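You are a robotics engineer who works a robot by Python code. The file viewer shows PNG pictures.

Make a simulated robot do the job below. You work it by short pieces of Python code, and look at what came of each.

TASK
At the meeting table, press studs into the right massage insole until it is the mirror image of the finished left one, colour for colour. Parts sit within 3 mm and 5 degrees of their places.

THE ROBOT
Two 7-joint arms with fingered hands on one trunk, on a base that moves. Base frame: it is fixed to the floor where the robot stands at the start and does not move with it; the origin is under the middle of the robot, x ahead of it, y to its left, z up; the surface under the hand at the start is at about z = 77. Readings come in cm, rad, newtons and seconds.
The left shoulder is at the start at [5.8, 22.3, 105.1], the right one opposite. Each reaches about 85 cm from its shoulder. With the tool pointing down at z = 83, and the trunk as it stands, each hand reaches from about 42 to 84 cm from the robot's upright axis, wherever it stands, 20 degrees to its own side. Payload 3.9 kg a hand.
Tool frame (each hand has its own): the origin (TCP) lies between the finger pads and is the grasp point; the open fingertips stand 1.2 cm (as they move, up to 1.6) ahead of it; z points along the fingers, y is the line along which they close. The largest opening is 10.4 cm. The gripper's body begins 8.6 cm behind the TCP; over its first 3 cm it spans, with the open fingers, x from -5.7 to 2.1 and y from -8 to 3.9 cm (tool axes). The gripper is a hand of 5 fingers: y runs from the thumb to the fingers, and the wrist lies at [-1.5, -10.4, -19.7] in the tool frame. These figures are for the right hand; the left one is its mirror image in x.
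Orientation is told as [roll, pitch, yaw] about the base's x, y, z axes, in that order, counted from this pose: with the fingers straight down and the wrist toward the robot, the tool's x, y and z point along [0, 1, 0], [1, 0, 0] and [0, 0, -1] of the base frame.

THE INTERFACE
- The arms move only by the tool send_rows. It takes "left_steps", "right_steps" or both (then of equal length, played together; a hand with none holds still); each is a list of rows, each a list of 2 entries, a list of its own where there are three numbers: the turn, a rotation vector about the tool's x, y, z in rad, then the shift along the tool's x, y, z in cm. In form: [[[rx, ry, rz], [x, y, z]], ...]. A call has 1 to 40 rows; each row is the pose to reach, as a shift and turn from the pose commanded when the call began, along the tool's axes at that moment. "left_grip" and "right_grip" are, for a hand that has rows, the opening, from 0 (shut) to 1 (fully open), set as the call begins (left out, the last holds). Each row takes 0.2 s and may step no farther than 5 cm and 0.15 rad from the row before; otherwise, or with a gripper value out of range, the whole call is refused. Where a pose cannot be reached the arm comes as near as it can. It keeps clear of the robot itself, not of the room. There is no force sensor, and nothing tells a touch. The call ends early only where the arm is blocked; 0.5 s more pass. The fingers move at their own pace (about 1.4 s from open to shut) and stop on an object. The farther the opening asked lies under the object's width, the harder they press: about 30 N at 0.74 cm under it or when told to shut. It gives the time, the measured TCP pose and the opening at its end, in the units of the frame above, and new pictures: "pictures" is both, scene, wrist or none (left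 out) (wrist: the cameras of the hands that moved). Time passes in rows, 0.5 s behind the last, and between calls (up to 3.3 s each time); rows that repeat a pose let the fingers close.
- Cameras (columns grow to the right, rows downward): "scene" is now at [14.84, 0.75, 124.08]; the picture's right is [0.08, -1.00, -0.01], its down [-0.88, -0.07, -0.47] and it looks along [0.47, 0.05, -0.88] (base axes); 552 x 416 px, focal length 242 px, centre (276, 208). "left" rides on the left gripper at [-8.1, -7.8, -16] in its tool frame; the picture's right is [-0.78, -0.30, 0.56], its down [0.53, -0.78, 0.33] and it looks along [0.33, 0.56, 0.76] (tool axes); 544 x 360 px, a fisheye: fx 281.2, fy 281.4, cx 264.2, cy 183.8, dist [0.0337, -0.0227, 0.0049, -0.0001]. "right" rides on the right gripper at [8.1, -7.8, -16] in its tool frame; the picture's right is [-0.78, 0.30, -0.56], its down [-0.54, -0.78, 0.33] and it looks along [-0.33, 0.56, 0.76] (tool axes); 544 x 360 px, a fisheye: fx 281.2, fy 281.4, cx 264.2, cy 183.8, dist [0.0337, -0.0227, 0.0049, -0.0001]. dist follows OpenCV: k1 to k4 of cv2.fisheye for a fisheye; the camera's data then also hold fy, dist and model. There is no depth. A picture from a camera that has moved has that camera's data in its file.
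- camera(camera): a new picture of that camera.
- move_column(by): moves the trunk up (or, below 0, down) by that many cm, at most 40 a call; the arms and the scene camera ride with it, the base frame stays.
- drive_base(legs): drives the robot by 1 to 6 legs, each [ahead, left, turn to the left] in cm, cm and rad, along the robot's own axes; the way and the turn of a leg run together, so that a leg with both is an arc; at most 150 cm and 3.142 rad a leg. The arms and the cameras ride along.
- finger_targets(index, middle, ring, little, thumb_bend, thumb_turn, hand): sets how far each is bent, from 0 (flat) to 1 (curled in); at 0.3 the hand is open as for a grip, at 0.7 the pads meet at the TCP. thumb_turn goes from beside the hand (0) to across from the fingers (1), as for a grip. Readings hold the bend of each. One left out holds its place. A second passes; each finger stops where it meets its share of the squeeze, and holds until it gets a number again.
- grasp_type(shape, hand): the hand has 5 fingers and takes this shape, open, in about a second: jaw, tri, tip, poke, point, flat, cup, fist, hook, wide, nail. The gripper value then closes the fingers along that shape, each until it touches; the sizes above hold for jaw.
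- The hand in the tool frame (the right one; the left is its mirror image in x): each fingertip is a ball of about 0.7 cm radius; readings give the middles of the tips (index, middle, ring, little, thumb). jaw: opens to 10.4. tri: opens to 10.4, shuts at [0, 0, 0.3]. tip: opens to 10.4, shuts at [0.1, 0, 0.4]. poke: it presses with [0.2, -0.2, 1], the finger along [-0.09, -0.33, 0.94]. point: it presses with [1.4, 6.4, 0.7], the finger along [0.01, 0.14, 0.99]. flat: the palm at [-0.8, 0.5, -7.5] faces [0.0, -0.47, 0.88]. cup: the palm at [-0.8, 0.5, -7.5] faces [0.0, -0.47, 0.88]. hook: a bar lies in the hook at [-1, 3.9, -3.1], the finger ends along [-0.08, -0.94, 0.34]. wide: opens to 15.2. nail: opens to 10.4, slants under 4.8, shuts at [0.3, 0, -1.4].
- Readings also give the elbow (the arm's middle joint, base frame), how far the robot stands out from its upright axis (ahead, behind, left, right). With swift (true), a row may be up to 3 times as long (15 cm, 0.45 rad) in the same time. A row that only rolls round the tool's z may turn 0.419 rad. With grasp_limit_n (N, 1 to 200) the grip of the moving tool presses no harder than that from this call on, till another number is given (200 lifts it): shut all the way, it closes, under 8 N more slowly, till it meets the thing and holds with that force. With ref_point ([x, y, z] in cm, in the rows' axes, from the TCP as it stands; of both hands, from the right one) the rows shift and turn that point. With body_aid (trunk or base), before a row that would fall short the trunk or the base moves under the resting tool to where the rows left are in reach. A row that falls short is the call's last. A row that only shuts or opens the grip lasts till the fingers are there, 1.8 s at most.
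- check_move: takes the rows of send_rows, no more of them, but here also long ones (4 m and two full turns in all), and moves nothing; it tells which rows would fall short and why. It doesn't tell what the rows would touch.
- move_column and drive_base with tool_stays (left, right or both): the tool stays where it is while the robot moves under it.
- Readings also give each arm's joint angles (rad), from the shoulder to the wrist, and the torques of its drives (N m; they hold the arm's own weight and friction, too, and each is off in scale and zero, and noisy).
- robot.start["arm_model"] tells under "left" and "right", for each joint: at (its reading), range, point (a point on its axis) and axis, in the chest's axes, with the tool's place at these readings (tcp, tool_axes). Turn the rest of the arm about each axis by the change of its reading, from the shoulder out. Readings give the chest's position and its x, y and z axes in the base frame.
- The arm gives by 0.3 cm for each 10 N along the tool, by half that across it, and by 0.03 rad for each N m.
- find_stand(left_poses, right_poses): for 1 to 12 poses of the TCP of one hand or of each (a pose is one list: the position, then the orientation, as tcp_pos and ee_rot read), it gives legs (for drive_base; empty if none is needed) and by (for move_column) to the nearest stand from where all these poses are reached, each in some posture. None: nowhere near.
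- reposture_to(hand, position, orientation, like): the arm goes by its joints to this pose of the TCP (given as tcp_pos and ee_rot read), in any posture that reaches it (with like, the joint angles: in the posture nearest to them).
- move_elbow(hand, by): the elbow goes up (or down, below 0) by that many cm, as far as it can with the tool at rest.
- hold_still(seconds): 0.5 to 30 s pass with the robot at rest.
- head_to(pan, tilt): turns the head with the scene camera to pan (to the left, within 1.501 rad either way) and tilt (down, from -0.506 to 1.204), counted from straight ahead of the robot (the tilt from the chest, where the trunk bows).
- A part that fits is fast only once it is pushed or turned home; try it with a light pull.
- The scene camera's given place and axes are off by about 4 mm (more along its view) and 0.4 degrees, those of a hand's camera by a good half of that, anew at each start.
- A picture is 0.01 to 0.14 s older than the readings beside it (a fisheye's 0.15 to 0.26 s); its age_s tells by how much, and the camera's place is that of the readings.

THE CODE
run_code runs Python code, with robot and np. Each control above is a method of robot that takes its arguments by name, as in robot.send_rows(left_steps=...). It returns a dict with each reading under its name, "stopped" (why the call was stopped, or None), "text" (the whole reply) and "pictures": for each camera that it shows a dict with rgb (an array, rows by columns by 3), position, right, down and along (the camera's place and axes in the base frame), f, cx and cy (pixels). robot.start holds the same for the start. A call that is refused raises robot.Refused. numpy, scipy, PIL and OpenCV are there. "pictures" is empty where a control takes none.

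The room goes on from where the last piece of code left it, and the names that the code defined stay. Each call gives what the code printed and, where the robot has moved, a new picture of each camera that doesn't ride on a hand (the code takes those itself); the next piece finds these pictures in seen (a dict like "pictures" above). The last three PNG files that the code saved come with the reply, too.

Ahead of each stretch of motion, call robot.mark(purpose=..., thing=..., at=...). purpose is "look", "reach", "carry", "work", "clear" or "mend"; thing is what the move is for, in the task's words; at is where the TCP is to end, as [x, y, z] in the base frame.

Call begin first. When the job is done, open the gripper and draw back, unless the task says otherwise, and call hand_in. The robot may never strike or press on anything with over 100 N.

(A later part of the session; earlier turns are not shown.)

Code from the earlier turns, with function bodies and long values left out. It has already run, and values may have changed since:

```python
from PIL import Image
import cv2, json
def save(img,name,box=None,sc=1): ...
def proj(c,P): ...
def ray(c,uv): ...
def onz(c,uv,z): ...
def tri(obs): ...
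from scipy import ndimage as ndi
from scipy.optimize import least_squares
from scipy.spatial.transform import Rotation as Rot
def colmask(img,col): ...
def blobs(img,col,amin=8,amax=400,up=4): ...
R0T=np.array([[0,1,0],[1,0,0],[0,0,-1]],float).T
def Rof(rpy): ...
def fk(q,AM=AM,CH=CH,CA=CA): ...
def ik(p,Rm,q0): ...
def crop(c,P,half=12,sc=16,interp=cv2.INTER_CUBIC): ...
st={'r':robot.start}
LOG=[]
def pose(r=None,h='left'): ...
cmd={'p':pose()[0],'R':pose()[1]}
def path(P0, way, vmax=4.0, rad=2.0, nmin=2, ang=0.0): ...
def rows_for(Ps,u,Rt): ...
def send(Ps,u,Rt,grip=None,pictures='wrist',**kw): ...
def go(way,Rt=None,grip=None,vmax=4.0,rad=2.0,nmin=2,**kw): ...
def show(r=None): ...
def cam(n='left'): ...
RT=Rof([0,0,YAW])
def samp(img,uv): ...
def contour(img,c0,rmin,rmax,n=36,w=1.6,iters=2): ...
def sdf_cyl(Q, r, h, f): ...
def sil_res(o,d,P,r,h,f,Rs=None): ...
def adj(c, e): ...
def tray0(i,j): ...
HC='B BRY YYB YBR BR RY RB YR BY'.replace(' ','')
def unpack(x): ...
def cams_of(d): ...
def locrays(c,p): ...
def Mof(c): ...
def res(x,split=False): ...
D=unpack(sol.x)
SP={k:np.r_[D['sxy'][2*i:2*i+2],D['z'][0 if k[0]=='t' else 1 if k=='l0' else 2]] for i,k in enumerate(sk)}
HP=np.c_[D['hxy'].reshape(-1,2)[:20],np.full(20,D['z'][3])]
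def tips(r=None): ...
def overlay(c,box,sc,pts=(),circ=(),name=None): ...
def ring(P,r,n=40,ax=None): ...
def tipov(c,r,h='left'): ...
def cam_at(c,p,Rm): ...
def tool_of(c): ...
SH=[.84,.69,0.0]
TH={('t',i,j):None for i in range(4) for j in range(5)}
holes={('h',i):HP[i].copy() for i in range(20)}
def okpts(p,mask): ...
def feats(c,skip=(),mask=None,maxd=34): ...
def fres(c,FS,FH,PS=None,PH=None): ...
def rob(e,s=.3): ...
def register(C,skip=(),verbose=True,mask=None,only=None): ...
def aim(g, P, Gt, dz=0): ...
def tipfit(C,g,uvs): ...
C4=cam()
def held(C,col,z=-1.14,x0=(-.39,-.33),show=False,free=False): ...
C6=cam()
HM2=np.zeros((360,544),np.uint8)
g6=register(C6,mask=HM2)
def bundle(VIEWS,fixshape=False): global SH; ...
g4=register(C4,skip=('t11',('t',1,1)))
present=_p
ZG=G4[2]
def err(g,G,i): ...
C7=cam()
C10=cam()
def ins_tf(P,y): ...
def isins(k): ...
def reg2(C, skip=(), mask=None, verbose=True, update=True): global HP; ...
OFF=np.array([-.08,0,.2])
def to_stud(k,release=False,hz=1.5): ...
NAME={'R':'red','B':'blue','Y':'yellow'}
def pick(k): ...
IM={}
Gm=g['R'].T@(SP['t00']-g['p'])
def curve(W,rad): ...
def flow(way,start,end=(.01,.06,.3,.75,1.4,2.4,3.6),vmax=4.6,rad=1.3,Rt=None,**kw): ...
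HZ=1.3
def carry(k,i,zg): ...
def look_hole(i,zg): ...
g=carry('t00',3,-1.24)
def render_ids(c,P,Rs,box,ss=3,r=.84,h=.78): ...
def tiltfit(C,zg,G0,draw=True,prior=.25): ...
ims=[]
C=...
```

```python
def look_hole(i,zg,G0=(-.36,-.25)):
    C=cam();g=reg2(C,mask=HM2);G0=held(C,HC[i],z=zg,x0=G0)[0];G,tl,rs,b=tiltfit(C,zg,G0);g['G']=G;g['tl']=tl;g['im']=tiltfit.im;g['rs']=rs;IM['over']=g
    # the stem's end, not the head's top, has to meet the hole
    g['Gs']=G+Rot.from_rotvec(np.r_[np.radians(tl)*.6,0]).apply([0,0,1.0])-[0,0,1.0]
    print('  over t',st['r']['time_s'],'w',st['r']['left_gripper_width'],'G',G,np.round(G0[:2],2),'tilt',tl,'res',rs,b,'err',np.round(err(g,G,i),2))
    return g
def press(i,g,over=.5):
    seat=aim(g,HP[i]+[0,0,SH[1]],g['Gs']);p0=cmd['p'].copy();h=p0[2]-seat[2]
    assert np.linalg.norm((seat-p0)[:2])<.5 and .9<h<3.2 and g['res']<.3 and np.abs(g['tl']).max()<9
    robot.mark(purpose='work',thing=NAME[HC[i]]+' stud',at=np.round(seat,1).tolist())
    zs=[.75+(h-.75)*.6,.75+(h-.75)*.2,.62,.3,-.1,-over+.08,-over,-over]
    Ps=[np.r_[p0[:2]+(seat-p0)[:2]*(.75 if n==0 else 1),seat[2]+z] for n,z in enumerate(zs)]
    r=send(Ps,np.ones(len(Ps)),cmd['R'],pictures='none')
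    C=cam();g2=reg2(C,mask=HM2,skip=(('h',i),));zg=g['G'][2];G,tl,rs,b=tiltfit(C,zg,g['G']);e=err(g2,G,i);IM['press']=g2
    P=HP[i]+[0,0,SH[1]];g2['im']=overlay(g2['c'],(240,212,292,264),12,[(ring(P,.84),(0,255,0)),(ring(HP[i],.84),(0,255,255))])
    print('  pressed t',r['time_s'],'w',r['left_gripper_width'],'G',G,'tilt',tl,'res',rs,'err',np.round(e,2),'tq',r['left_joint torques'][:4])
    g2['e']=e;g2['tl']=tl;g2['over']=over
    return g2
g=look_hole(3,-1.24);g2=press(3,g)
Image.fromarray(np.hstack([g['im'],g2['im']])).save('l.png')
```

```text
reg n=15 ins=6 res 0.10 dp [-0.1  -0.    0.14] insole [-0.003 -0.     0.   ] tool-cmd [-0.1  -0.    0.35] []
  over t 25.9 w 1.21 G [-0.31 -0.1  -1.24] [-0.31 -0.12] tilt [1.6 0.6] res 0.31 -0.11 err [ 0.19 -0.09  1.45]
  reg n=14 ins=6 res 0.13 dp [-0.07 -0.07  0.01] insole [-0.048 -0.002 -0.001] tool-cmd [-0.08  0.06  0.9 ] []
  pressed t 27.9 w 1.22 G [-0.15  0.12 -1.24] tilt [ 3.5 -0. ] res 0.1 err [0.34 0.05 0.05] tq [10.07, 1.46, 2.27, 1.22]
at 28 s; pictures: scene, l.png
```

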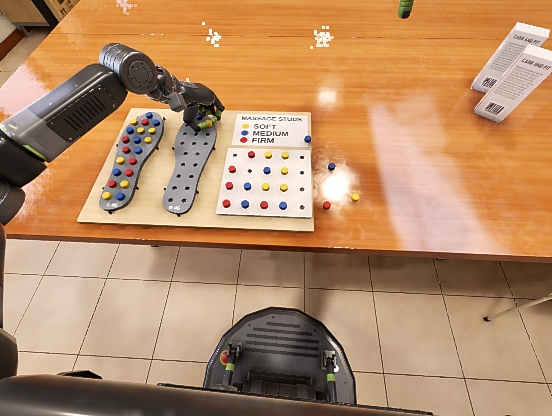

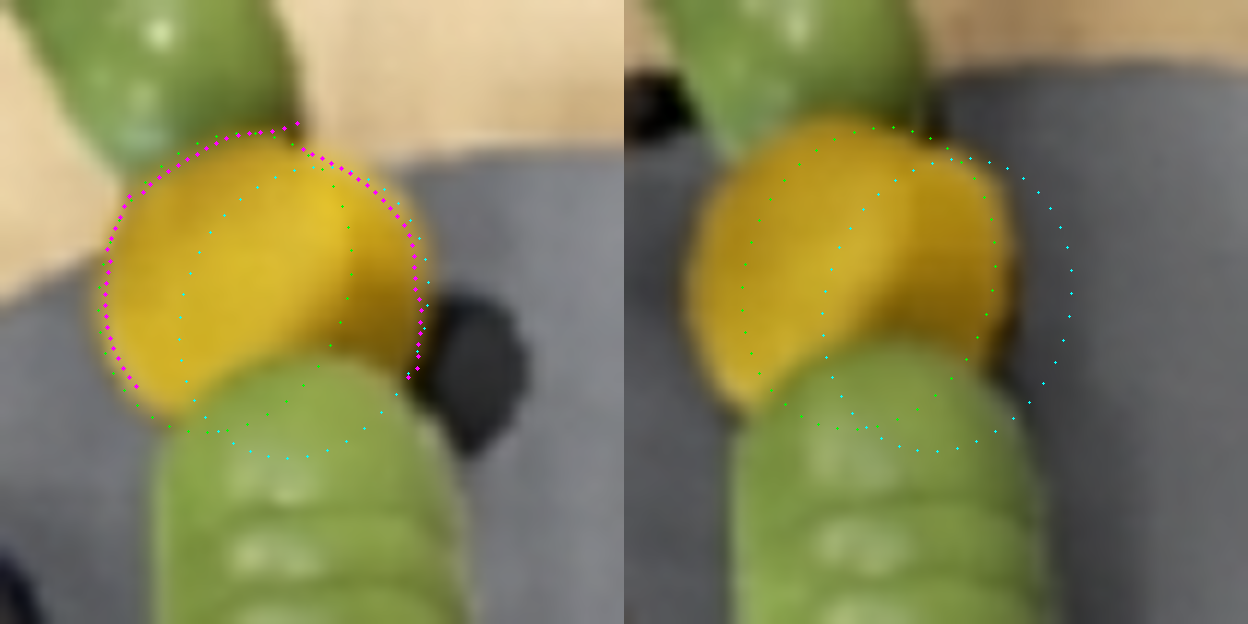

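```python
def enh(C,box=(240,212,292,264),sc=12):
    im=C['rgb'][box[1]:box[3],box[0]:box[2]].astype(np.float32)
    g=cv2.resize(im[...,0]*.5+im[...,1]*.5,None,fx=sc,fy=sc,interpolation=cv2.INTER_CUBIC)
    lo,hi=np.percentile(g[150:350,120:400],[2,99]);g=np.clip((g-lo)/(hi-lo),0,1)
    return cv2.applyColorMap(np.uint8(g*255),cv2.COLORMAP_TURBO)[...,::-1]
Cp=cam()
Image.fromarray(np.vstack([np.hstack([enh(IM[n]['C'],sc=10) for n in('grip','over')]+[enh(Cp,sc=10)]),np.hstack([overlay(C,(240,212,292,264),10) for C in (IM['grip']['C'],IM['over']['C'],Cp)])])).save('l.png')
Sp=cam('scene');sc=adj(Sp,D['eS']);P=HP[3]+[0,0,SH[1]]
overlay(sc,(180,95,240,140),16,[(ring(P,.84),(0,255,0)),(ring(SP['p0'],.84),(0,255,0))],name='a.png')
save(Cp['rgb'],'r.png',(200,150,380,320),6)
```

```text
at 28 s; pictures: l.png, a.png, r.png
```

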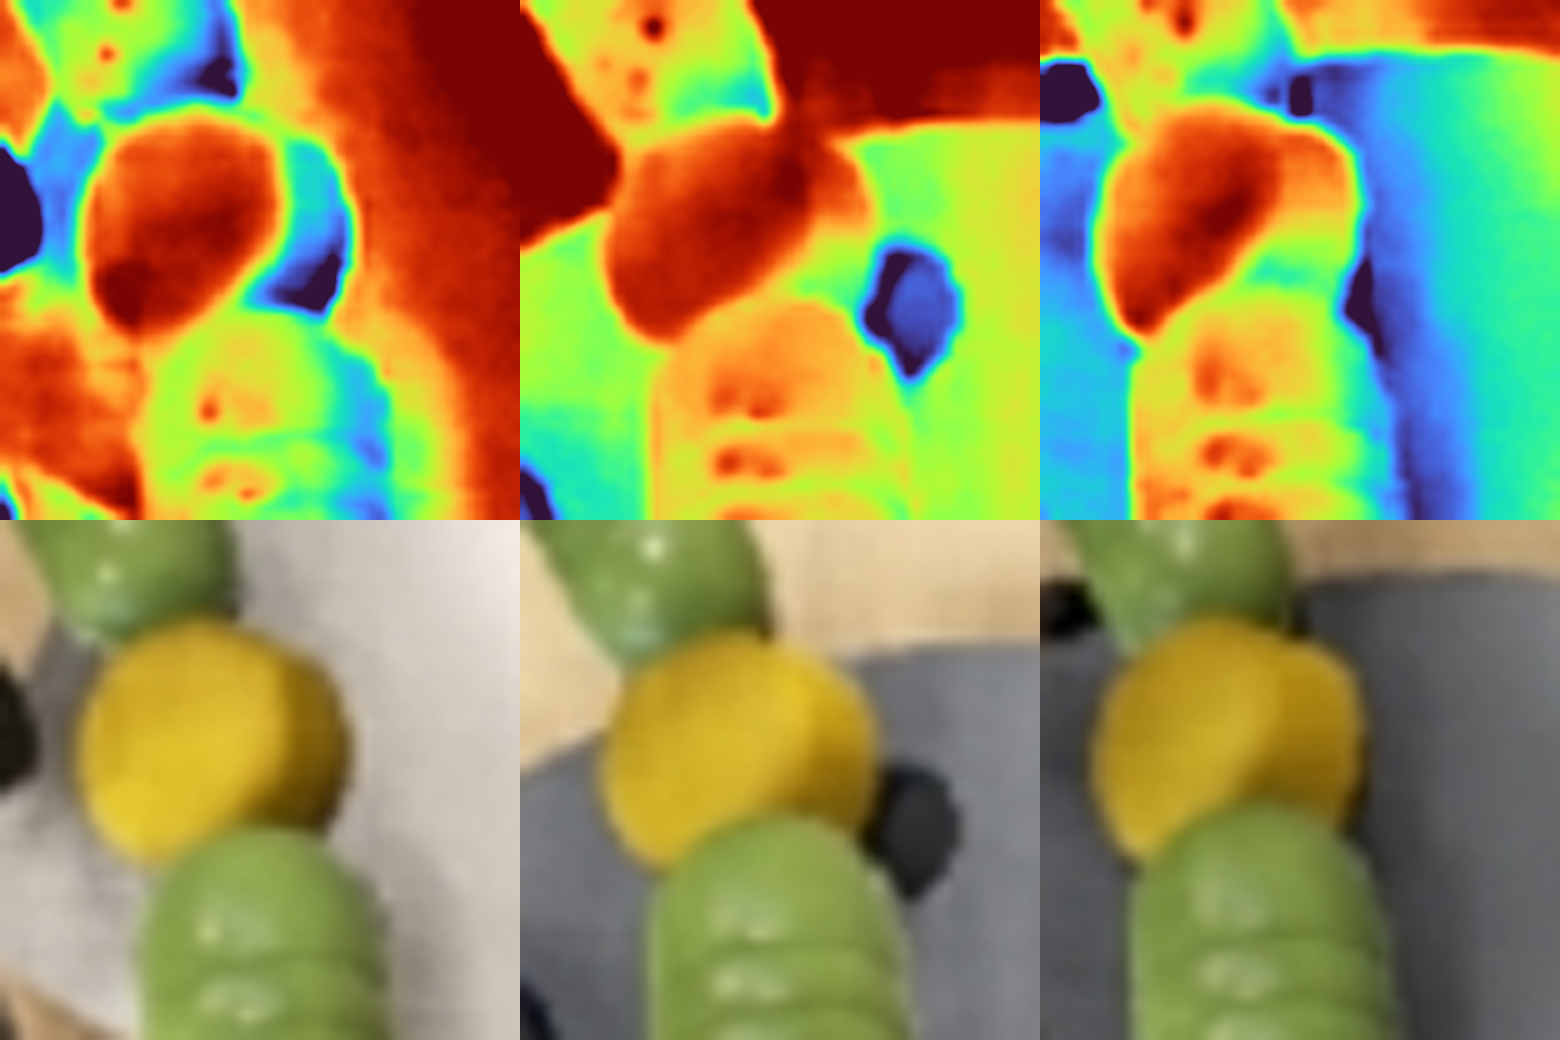

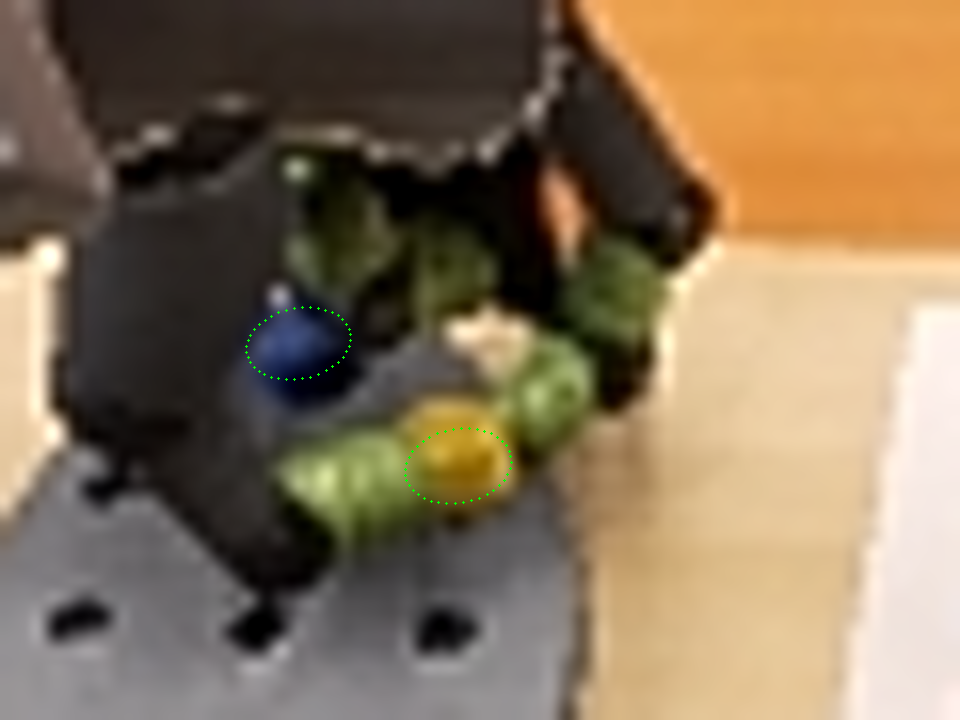

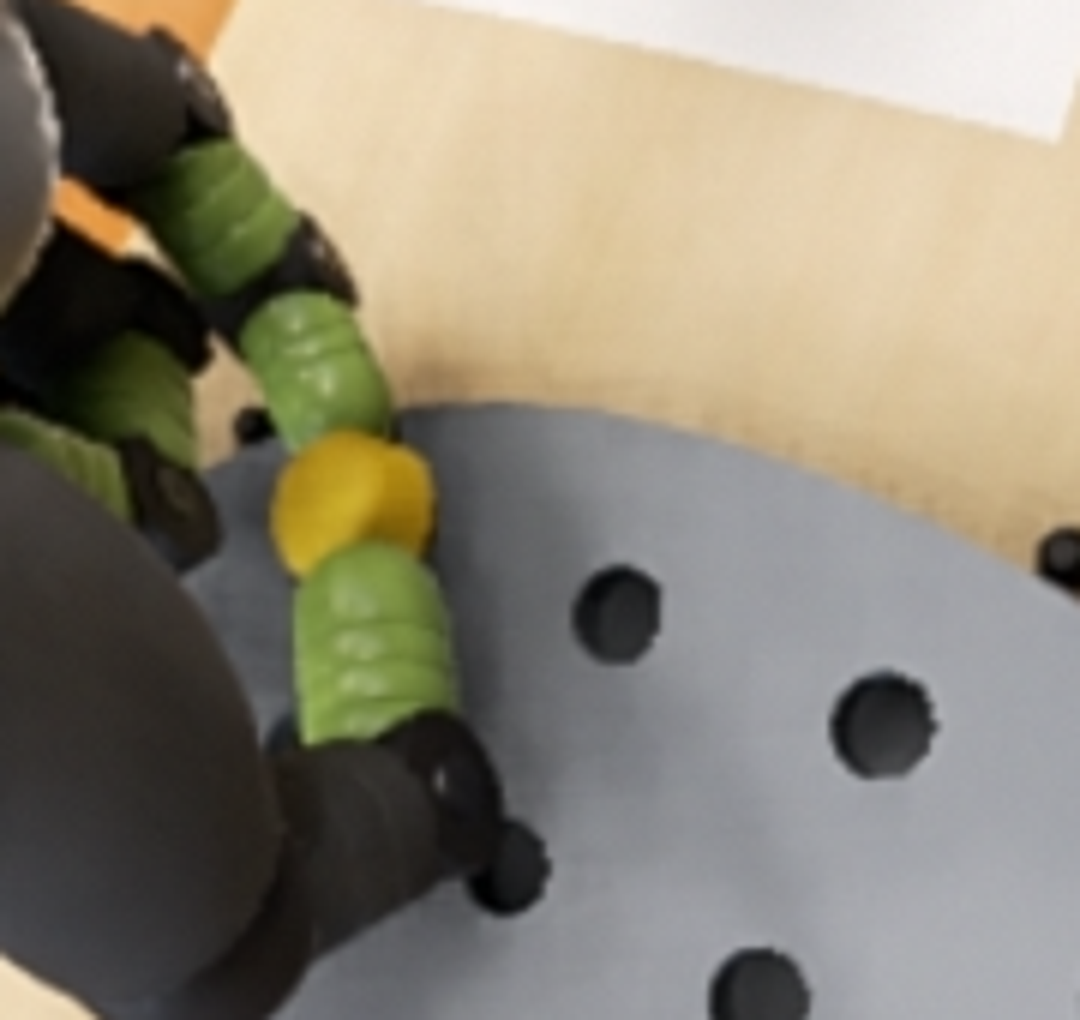

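```python
def outline(C,uv,a0=-215,a1=30):
    img=C['rgb'].astype(float);a=np.radians(np.arange(a0,a1,4.));d=np.c_[np.cos(a),np.sin(a)];pts=[];rr=np.arange(8,19.5,.1)
    for di in d:
        pr=samp(img,uv+di*rr[:,None]);cc=pr/np.maximum(pr.sum(1,keepdims=True),1)
        ref=cc[10:30].mean(0);far=np.linalg.norm(cc-ref,axis=1);top=far[40:].max()
        i0=np.argmax(far>min(.5*top,.09))
        lo,hi=max(i0-17,0),min(i0+17,len(rr)-1);dd=pr[hi]-pr[lo]
        if np.linalg.norm(dd)<25 or i0<20: continue
        al=np.clip((pr[lo:hi+1]-pr[lo])@dd/(dd@dd),0,1);pts.append(uv+di*(rr[lo]+(1-al).sum()*.1-.05))
    return np.array(pts)
def rimpts(C,c,P,Rs,col):
    img=C['rgb'].astype(float);lum=np.log(ndi.gaussian_filter(img@{'Y':[.5,.5,0],'B':[.3,.35,.35],'R':[.5,.25,.25]}[col],.6)+8)
    hsv=cv2.cvtColor(C['rgb'],cv2.COLOR_RGB2HSV).astype(int);green=ndi.binary_dilation((hsv[...,0]>30)&(hsv[...,0]<60)&(hsv[...,1]>60),iterations=1)
    v=(c['position']-P)@Rs;a0=np.arctan2(v[1],v[0]);out=[];W=[]
    for a in a0+np.radians(np.arange(-60,61,6.)):
        e=Rs@[np.cos(a),np.sin(a),0];A=proj(c,[P+.84*e,P+.84*e-Rs[:,2]*.78,P+.2*e]);
        t=np.arange(-5,5.01,.1);dirn=(A[0]-A[2])/np.linalg.norm(A[0]-A[2]);tmax=(A[1]-A[0])@dirn-2.0
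        q=A[0]+t[:,None]*dirn;pr=ndi.map_coordinates(lum,[q[:,1]-.5,q[:,0]-.5],order=3)
        gr=-(np.gradient(pr)*10);bad=green[q[:,1].astype(int),q[:,0].astype(int)];ok=(t<tmax)&(np.cumsum(bad)==0)
        if ok.sum()<20: continue
        j=np.argmax(np.where(ok,gr,-9))
        if gr[j]<.035 or j<3 or j>ok.sum()-4: continue
        w=np.clip(gr-.6*gr[j],0,None)*(np.abs(t-t[j])<2)*ok;out.append(A[0]+dirn*(w@t/w.sum()));W.append(min(gr[j]/.08,1))
    return np.array(out).reshape(-1,2),np.array(W)
RIM={'Y':.80,'B':.80,'R':.80}
def posefit(C,col,zg,G0,prior=.3,fixtilt=False):
    c=cam_at(C,np.zeros(3),R0T);P0=R0T@np.array([G0[0],G0[1],zg])
    def un(x):
        Rs=Rot.from_rotvec(R0T@[x[2],x[3],0]).as_matrix();return P0+[x[0],x[1],-.39]+Rs@[0,0,.39],Rs
    x=np.zeros(5)
    for it in range(3):
        P,Rs=un(x);pts=outline(C,proj(c,P-Rs[:,2]*.39)[0]);dl=locrays(C,pts)@Mof(c)
        if it==0:
            x=least_squares(lambda x:np.r_[rob(sil_res(c['position'],dl,un(x)[0],*SH,Rs=un(x)[1])*15.2,.5),x[2:]/.01],x,x_scale=.1).x;P,Rs=un(x)
        rp,W=rimpts(C,c,P,Rs,col);dr=locrays(C,rp)@Mof(c) if len(rp) else np.zeros((0,3))
        def rr_(x):
            P,Rs=un(x);d=dr@Rs;o=(c['position']-P)@Rs;q=o+d*(-o[2]/d[:,2])[:,None];return np.hypot(q[:,0],q[:,1])
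        def f(x,s):
            P,Rs=un(x);return np.r_[rob(sil_res(c['position'],dl,P,*SH,Rs=Rs)*15.2-x[4],s)*.6,rob((rr_(x)-RIM[col])*12.5,s*1.5)*W*(0 if fixtilt else 1),(x[4]+.1)/.12,x[2:4]/(1e-3 if fixtilt else prior)]
        for s in (1,.3): x=least_squares(f,x,args=(s,),x_scale=.1).x
    P,Rs=un(x);e=sil_res(c['position'],dl,P,*SH,Rs=Rs)*15.2
    im=overlay(c,(240,212,292,264),10,[(ring(P,RIM[col],ax=Rs[:,2]),(0,255,0)),(ring(P-Rs[:,2]*SH[1],.84,ax=Rs[:,2]),(0,255,255))])
    for q in np.r_[pts,rp]: cv2.circle(im,(int((q[0]-240)*10),int((q[1]-212)*10)),2,(255,0,255),-1)
    return dict(G=R0T.T@P,tl=np.degrees(x[2:4]),end=R0T.T@(P-Rs[:,2]*1.3),mid=R0T.T@(P-Rs[:,2]*.39),res=np.median(np.abs(e)),rim=np.round(rr_(x),2),im=im)
def pf(f): return 'G %s tilt %s end %s res %.2f nrim %d'%(np.round(f['G'],2),np.round(f['tl'],1),np.round(f['end'],2),f['res'],len(f['rim']))
for C,col,z,G0 in ((IM['grip']['C'],'Y',-1.26,(-.33,-.05)),(C4,'B',ZG,(-.4,-.35)),(C10,'B',ZG,(-.4,-.35))):
    print(posefit(C,col,z,G0,fixtilt=True)['rim'])
ims=[]
for C,col,z,G0 in ((IM['grip']['C'],'Y',-1.26,(-.33,-.05)),(IM['over']['C'],'Y',-1.24,(-.31,-.12)),(Cp,'Y',-1.5,(-.25,0)),(C4,'B',ZG,(-.4,-.35)),(C6,'B',ZG,(-.4,-.35)),(C7,'B',ZG,(-.4,-.35))):
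    f=posefit(C,col,z,G0);print(pf(f));ims.append(f['im'])
Image.fromarray(np.vstack([np.hstack(ims[:3]),np.hstack(ims[3:])])).save('l.png')
```

```text
[0.66 0.64 0.65 0.66 0.7  0.74 0.79 0.84 0.86 0.85 0.85 0.84 0.84 0.84 0.83 0.84 0.84 0.82 0.8 ]
[0.61 0.72 0.81 0.8  0.81 0.8  0.79 0.79 0.81 0.82 0.79 0.75 0.74]
[0.59 0.78 0.81 0.82 0.81 0.81 0.8  0.8  0.81 0.81 0.79 0.76 0.75]
G [-0.34  0.03 -1.26] tilt [4.3 4.2] end [-0.24 -0.07  0.03] res 0.12 nrim 18
G [-0.34 -0.04 -1.23] tilt [8.  4.6] end [-0.24 -0.22  0.05] res 0.25 nrim 11
G [-0.23  0.1  -1.49] tilt [13.8 -4.4] end [-0.33 -0.2  -0.23] res 0.16 nrim 11
G [-0.43 -0.33 -1.17] tilt [-1.  -0.4] end [-0.44 -0.31  0.13] res 0.23 nrim 13
G [-0.4  -0.32 -1.17] tilt [6.9 0.9] end [-0.38 -0.48  0.12] res 0.25 nrim 14
G [-0.4  -0.32 -1.17] tilt [5.8 0.6] end [-0.39 -0.45  0.12] res 0.21 nrim 14
at 28 s; pictures: l.png
```

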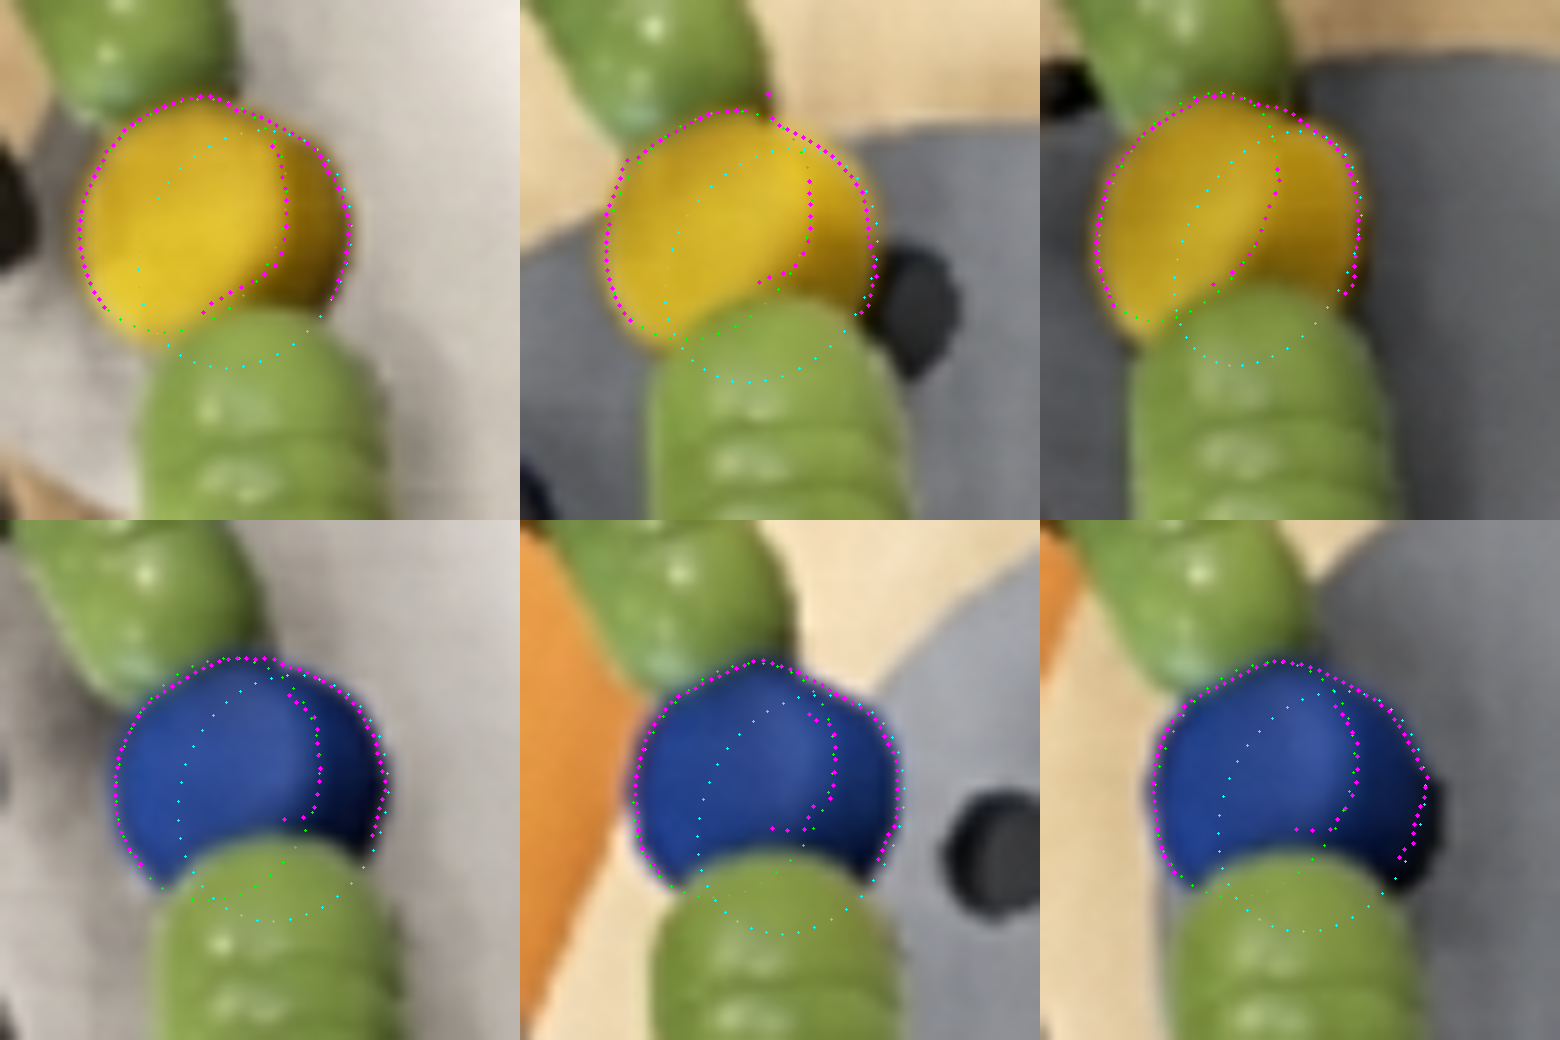

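```python
for p,r in LOG[-3:]: print(r['left_gripper_width'],r['left_fingertips'][0],r['left_fingertips'][4])
robot.mark(purpose='mend',thing='yellow stud',at=np.round(cmd['p']+[0,0,2.1],1).tolist())
p0=cmd['p'].copy()
r=send([p0+[0,0,z] for z in (.4,1.0,1.7,2.1,2.2,2.2)],np.ones(6),RT,pictures='none');show()
Cq=cam();g=reg2(Cq,mask=HM2)
RIM={'Y':.84,'B':.805,'R':.82}
def rimpts(C,c,P,Rs,col):
    img=C['rgb'].astype(float);lum=np.log(ndi.gaussian_filter(img@{'Y':[.5,.5,0],'B':[.3,.35,.35],'R':[.5,.25,.25]}[col],.6)+8)
    hsv=cv2.cvtColor(C['rgb'],cv2.COLOR_RGB2HSV).astype(int);green=(hsv[...,0]>30)&(hsv[...,0]<60)&(hsv[...,1]>60)
    green[:int(proj(c,P)[0][1])]=False;dist=ndi.distance_transform_edt(~green)
    v=(c['position']-P)@Rs;a0=np.arctan2(v[1],v[0]);out=[];W=[]
    for a in a0+np.radians(np.arange(-60,61,5.)):
        e=Rs@[np.cos(a),np.sin(a),0];A=proj(c,[P+.84*e,P+.84*e-Rs[:,2]*.78,P+.2*e])
        if dist[int(A[0][1]),int(A[0][0])]<6: continue
        t=np.arange(-5,5.01,.1);dirn=(A[0]-A[2])/np.linalg.norm(A[0]-A[2]);tmax=(A[1]-A[0])@dirn-2.0
        q=A[0]+t[:,None]*dirn;pr=ndi.map_coordinates(lum,[q[:,1]-.5,q[:,0]-.5],order=3)
        gr=-(np.gradient(pr)*10);ok=(t<tmax)
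        if ok.sum()<20: continue
        j=np.argmax(np.where(ok,gr,-9))
        if gr[j]<.03 or j<3 or j>ok.sum()-4: continue
        w=np.clip(gr-.6*gr[j],0,None)*(np.abs(t-t[j])<2)*ok;out.append(A[0]+dirn*(w@t/w.sum()));W.append(min(gr[j]/.08,1))
    return np.array(out).reshape(-1,2),np.array(W)
ims=[]
for C,col,z,G0 in ((IM['grip']['C'],'Y',-1.26,(-.33,-.05)),(IM['over']['C'],'Y',-1.24,(-.31,-.12)),(Cq,'Y',-1.24,(-.25,0)),(C4,'B',ZG,(-.4,-.35)),(C6,'B',ZG,(-.4,-.35)),(C7,'B',ZG,(-.4,-.35))):
    f=posefit(C,col,z,G0);print(pf(f));ims.append(f['im'])
Image.fromarray(np.vstack([np.hstack(ims[:3]),np.hstack([overlay(C,(240,212,292,264),10) for C in (IM['grip']['C'],IM['over']['C'],Cq)])])).save('l.png')
save(cam('scene')['rgb'],'a.png',(180,95,240,140),16)
```

```text
1.55 [-0.32, 1.42, -1.42] [-0.3, -1.58, -1.52]
1.21 [-0.26, 1.28, -1.42] [-0.3, -1.29, -1.47]
1.22 [-0.48, 1.27, -1.43] [-0.13, -1.39, -1.73]
t 29.3 cmd [62.22 22.87 79.91] pos [62.02, 22.85, 80.07] rot [0.002, 0.003, -0.683] w 1.05 tips [-0.49, 1.23, -1.33] [-0.25, -1.37, -1.53] chest [2.01, 0.11, 105.64]
  reg n=15 ins=6 res 0.12 dp [-0.06 -0.03  0.03] insole [0.003 0.004 0.   ] tool-cmd [-0.14  0.01  0.13] []
G [-0.31 -0.   -1.26] tilt [0.4 0.4] end [-0.3  -0.01  0.04] res 0.09 nrim 13
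G [-0.3  -0.09 -1.24] tilt [ 1.4 -0.4] end [-0.31 -0.12  0.06] res 0.25 nrim 8
G [-0.31 -0.09 -1.24] tilt [ 1.1 -0.5] end [-0.32 -0.11  0.06] res 0.21 nrim 7
G [-0.42 -0.36 -1.17] tilt [-3.4 -1.7] end [-0.46 -0.28  0.13] res 0.22 nrim 11
G [-0.39 -0.33 -1.17] tilt [3.8 1.1] end [-0.37 -0.42  0.13] res 0.28 nrim 11
G [-0.39 -0.36 -1.17] tilt [-0.1  0.2] end [-0.39 -0.36  0.13] res 0.25 nrim 12
at 29 s; pictures: scene, l.png, a.png
```

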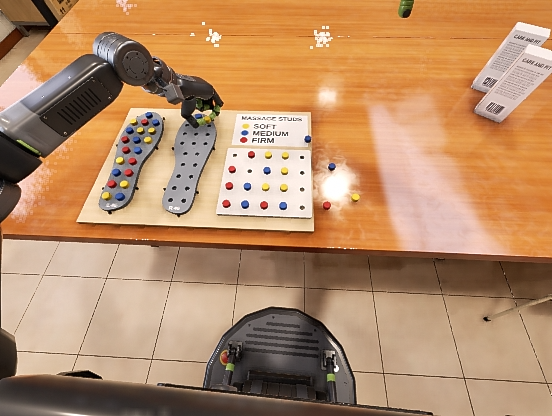

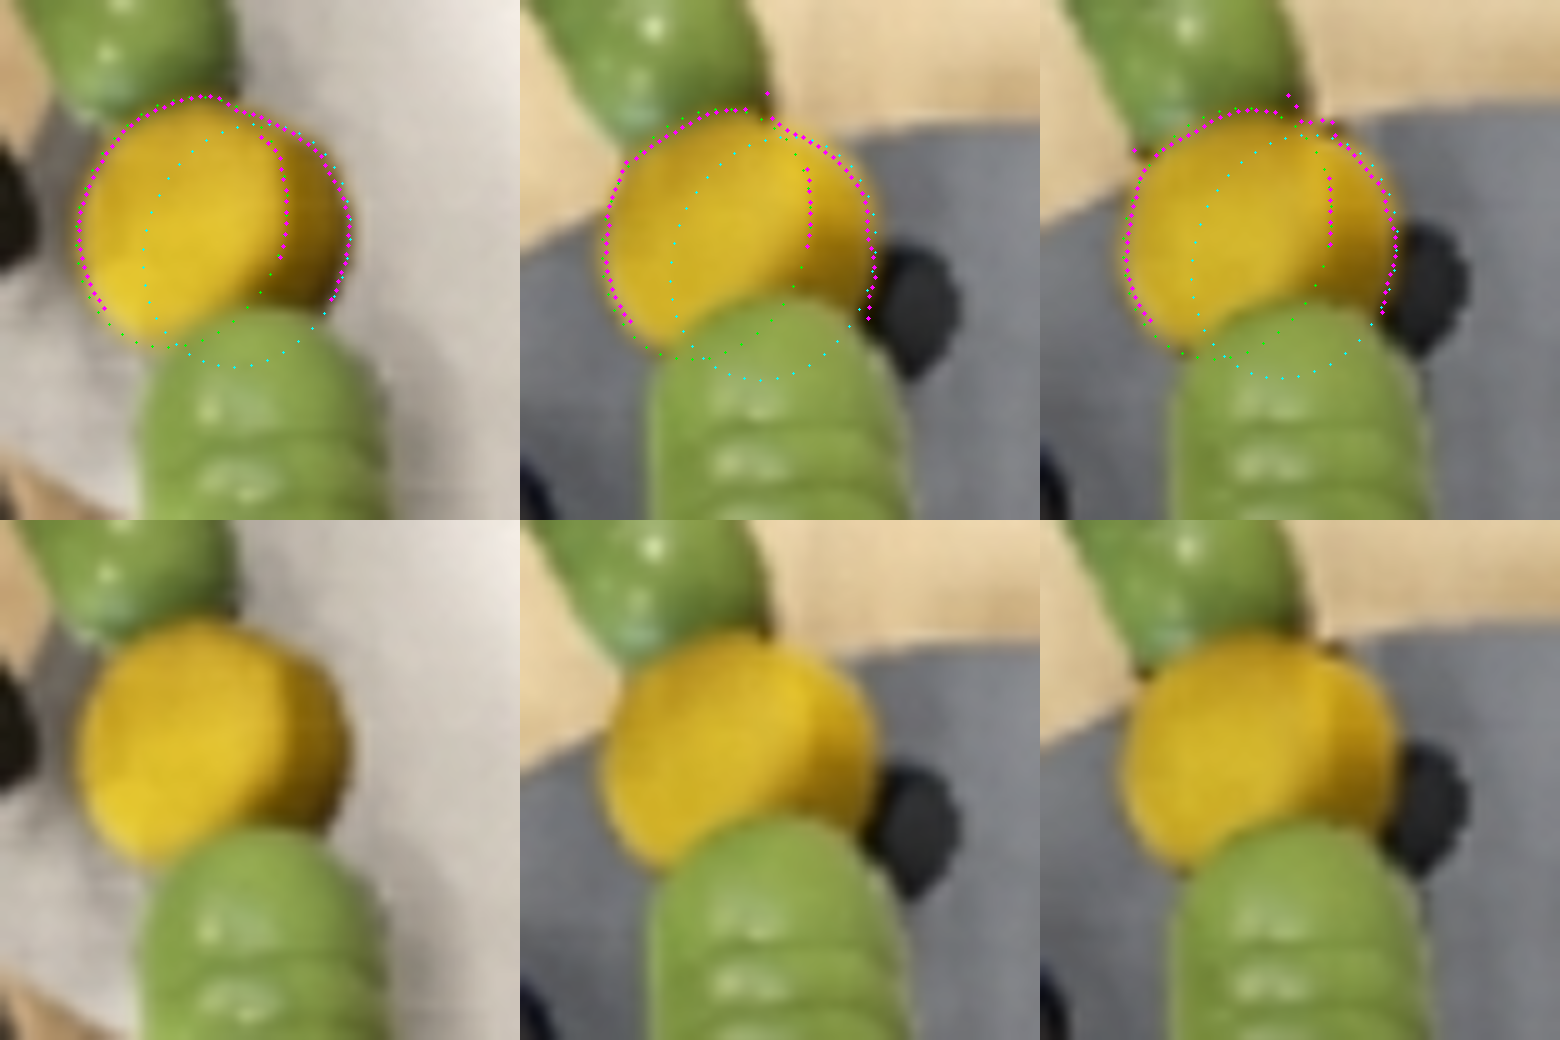

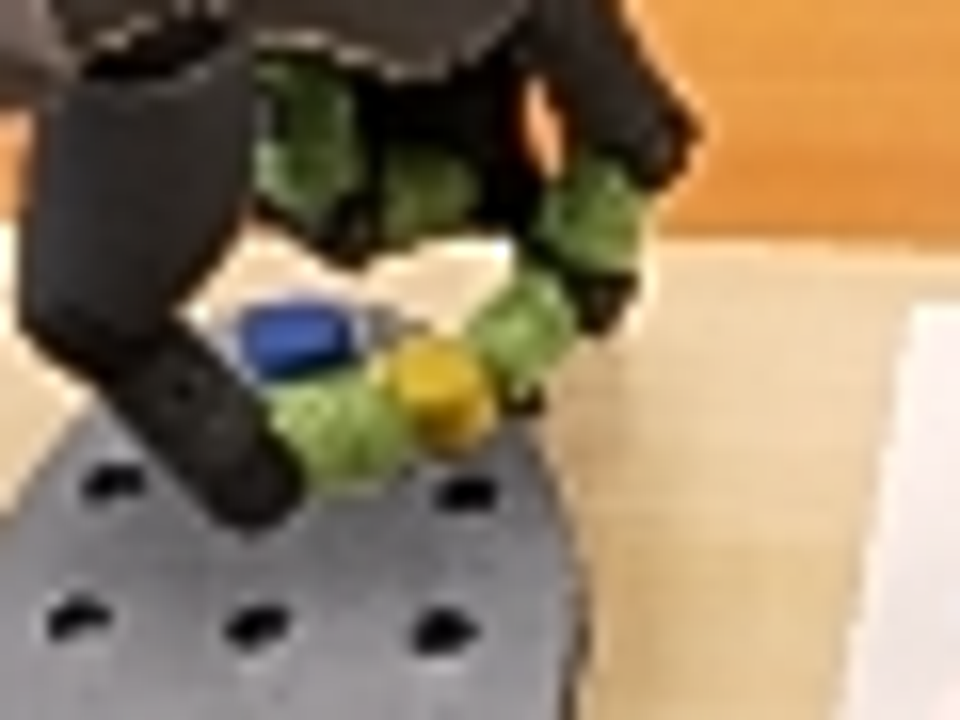

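```python
G=np.array([-.31,-.09,-1.24]);print('err',err(g,G,3))
ims=[]
for gg in (IM['over'],g):
    ims.append(overlay(gg['c'],(255,215,315,265),12,[(ring(HP[3],.505),(255,0,0)),(ring(HP[6],.505),(255,0,0))]))
a=np.hstack(ims)
b=np.hstack([crop(g6['c'],HP[i],12,15) for i in (0,3,8,11)])
c_=np.hstack([crop(IM['grip']['c'],SP[k]-[0,0,.7],15,12) for k in ('l0','l1','l2','l3')])
Image.fromarray(np.vstack([a,b,c_])).save('l.png')
```

```text
err [ 0.02506784 -0.00618731  1.47983477]
Traceback (most recent call last):
  File "code33", line 8, in <module>
    c_=np.hstack([crop(IM['grip']['c'],SP[k]-[0,0,.7],15,12) for k in ('l0','l1','l2','l3')])
                  ~~~~^^^^^^^^^^^^^^^^^^^^^^^^^^^^^^^^^^^^^^
  File "code6", line 5, in crop
    return cv2.resize(im,None,fx=sc,fy=sc,interpolation=interp)
           ~~~~~~~~~~^^^^^^^^^^^^^^^^^^^^^^^^^^^^^^^^^^^^^^^^^^
cv2.error: OpenCV(4.12.0) /io/opencv/modules/imgproc/src/resize.cpp:4208: error: (-215:Assertion failed) !ssize.empty() in function 'resize'
at 29 s; pictures: none, as the robot has not moved
```

```python
c_=np.hstack([crop(g4['c'],SP[k]-[0,0,.7],15,12) for k in ('l0','l1','l2','l3')])
Image.fromarray(np.vstack([a,b,c_])).save('l.png')
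```

```text
at 29 s; pictures: l.png
```

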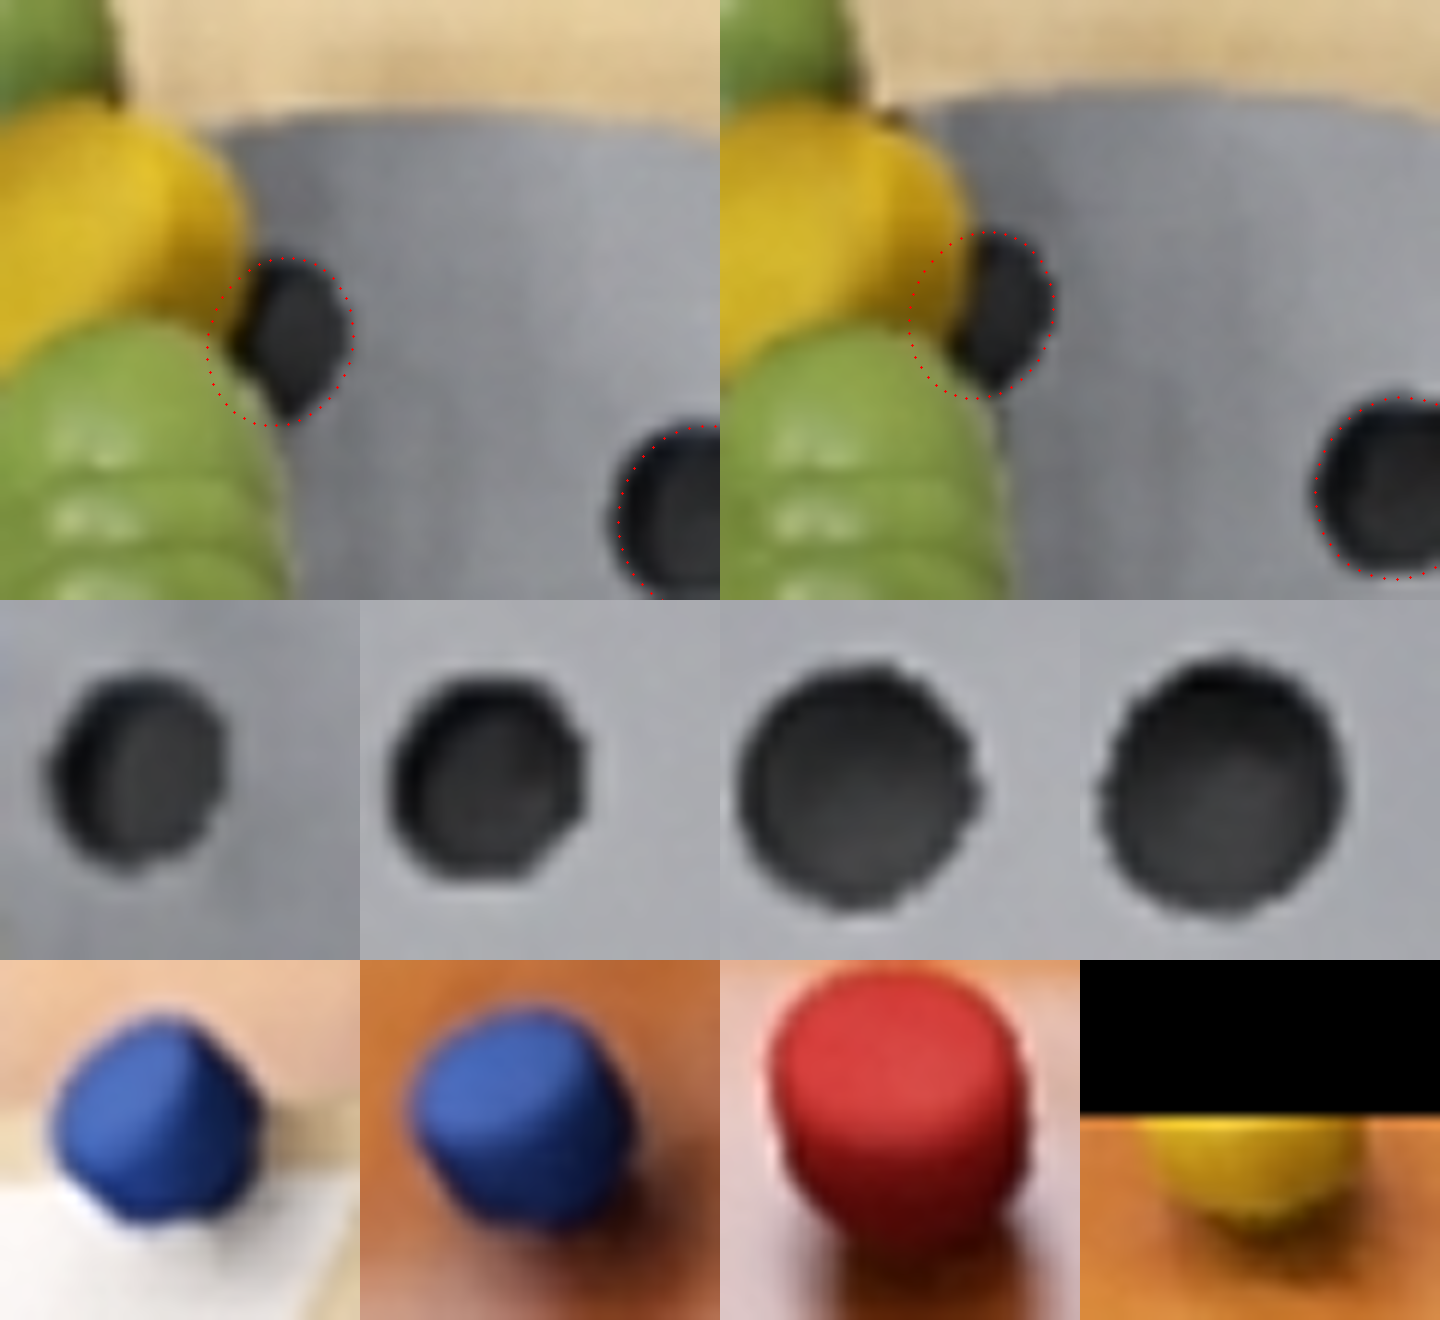

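```python
def look_hole(i,zg,G0=(-.36,-.25),skip=()):
    C=cam();g=reg2(C,mask=HM2,skip=skip);G0=held(C,HC[i],z=zg,x0=G0)[0];f=posefit(C,HC[i],zg,G0,prior=.05)
    g['f']=f;g['G']=f['mid']-[0,0,.39];g['im']=f['im'];g['e']=err(g,g['G'],i);IM['over']=g
    print('  t',st['r']['time_s'],'w',st['r']['left_gripper_width'],pf(f),'ERR',np.round(g['e'],3),'tq',st['r']['left_joint torques'][:4])
    return g
def step(i,g,h,bias=(0,0),fr=(.45,.85,1,1,1)):
    tg=cmd['p']-g['e']+[bias[0],bias[1],h];p0=cmd['p'].copy()
    return send([p0+(tg-p0)*[min(1,a*1.5),min(1,a*1.5),a] for a in fr],np.ones(len(fr)),cmd['R'],pictures='none')
g=look_hole(3,-1.24)
step(3,g,.55);g=look_hole(3,-1.24)
overlay(g['c'],(235,200,315,280),10,[(ring(HP[3],.505),(255,0,0))],name='l.png')
```

```text
reg n=15 ins=6 res 0.11 dp [-0.06 -0.03  0.03] insole [-0.001 -0.     0.   ] tool-cmd [-0.14  0.01  0.13] []
  t 29.3 w 1.05 G [-0.31 -0.09 -1.24] tilt [ 0.9 -0.6] end [-0.33 -0.11  0.06] res 0.20 nrim 7 ERR [ 0.016 -0.007  1.479] tq [16.93, 3.23, 6.97, 2.3]
  reg n=14 ins=6 res 0.12 dp [-0.06 -0.02  0.07] insole [-0.001 -0.005 -0.001] tool-cmd [-0.14 -0.02  0.27] []
  t 30.3 w 1.05 G [-0.31 -0.07 -1.24] tilt [ 0.3 -0.9] end [-0.33 -0.08  0.06] res 0.18 nrim 7 ERR [ 0.021 -0.032  0.692] tq [16.48, 3.26, 6.99, 1.99]
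at 30 s; pictures: scene, l.png
```

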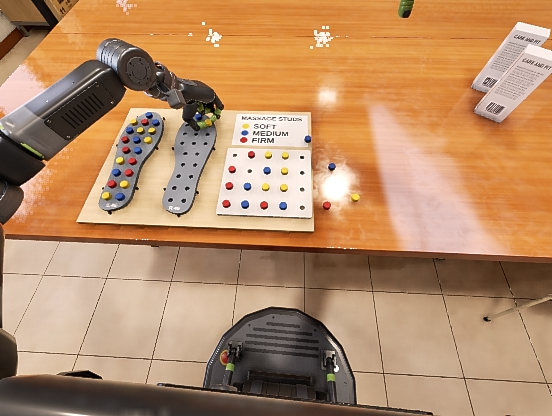

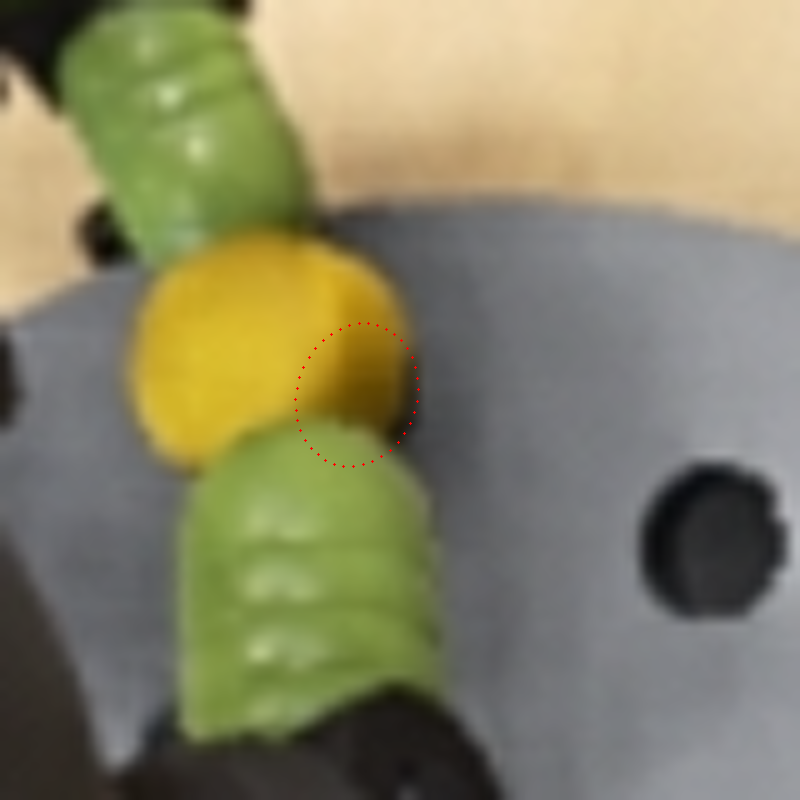

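```python
step(3,g,.1,fr=(.3,.6,.9,1,1,1));g=look_hole(3,-1.24)
P=HP[3]+[0,0,SH[1]]
overlay(g['c'],(235,200,315,280),10,[(ring(P,.84),(0,255,0)),(ring(HP[3],.84),(0,255,255))],name='l.png')
```

```text
reg n=14 ins=6 res 0.14 dp [-0.05  0.04  0.02] insole [ 0.019 -0.021  0.   ] tool-cmd [-0.04 -0.01  0.46] []
  t 31.6 w 1.06 G [-0.25 -0.04 -1.24] tilt [ 1.3 -3.1] end [-0.32 -0.06  0.06] res 0.11 nrim 8 ERR [0.122 0.052 0.292] tq [14.58, 2.33, 5.34, 1.52]
at 32 s; pictures: scene, l.png
```

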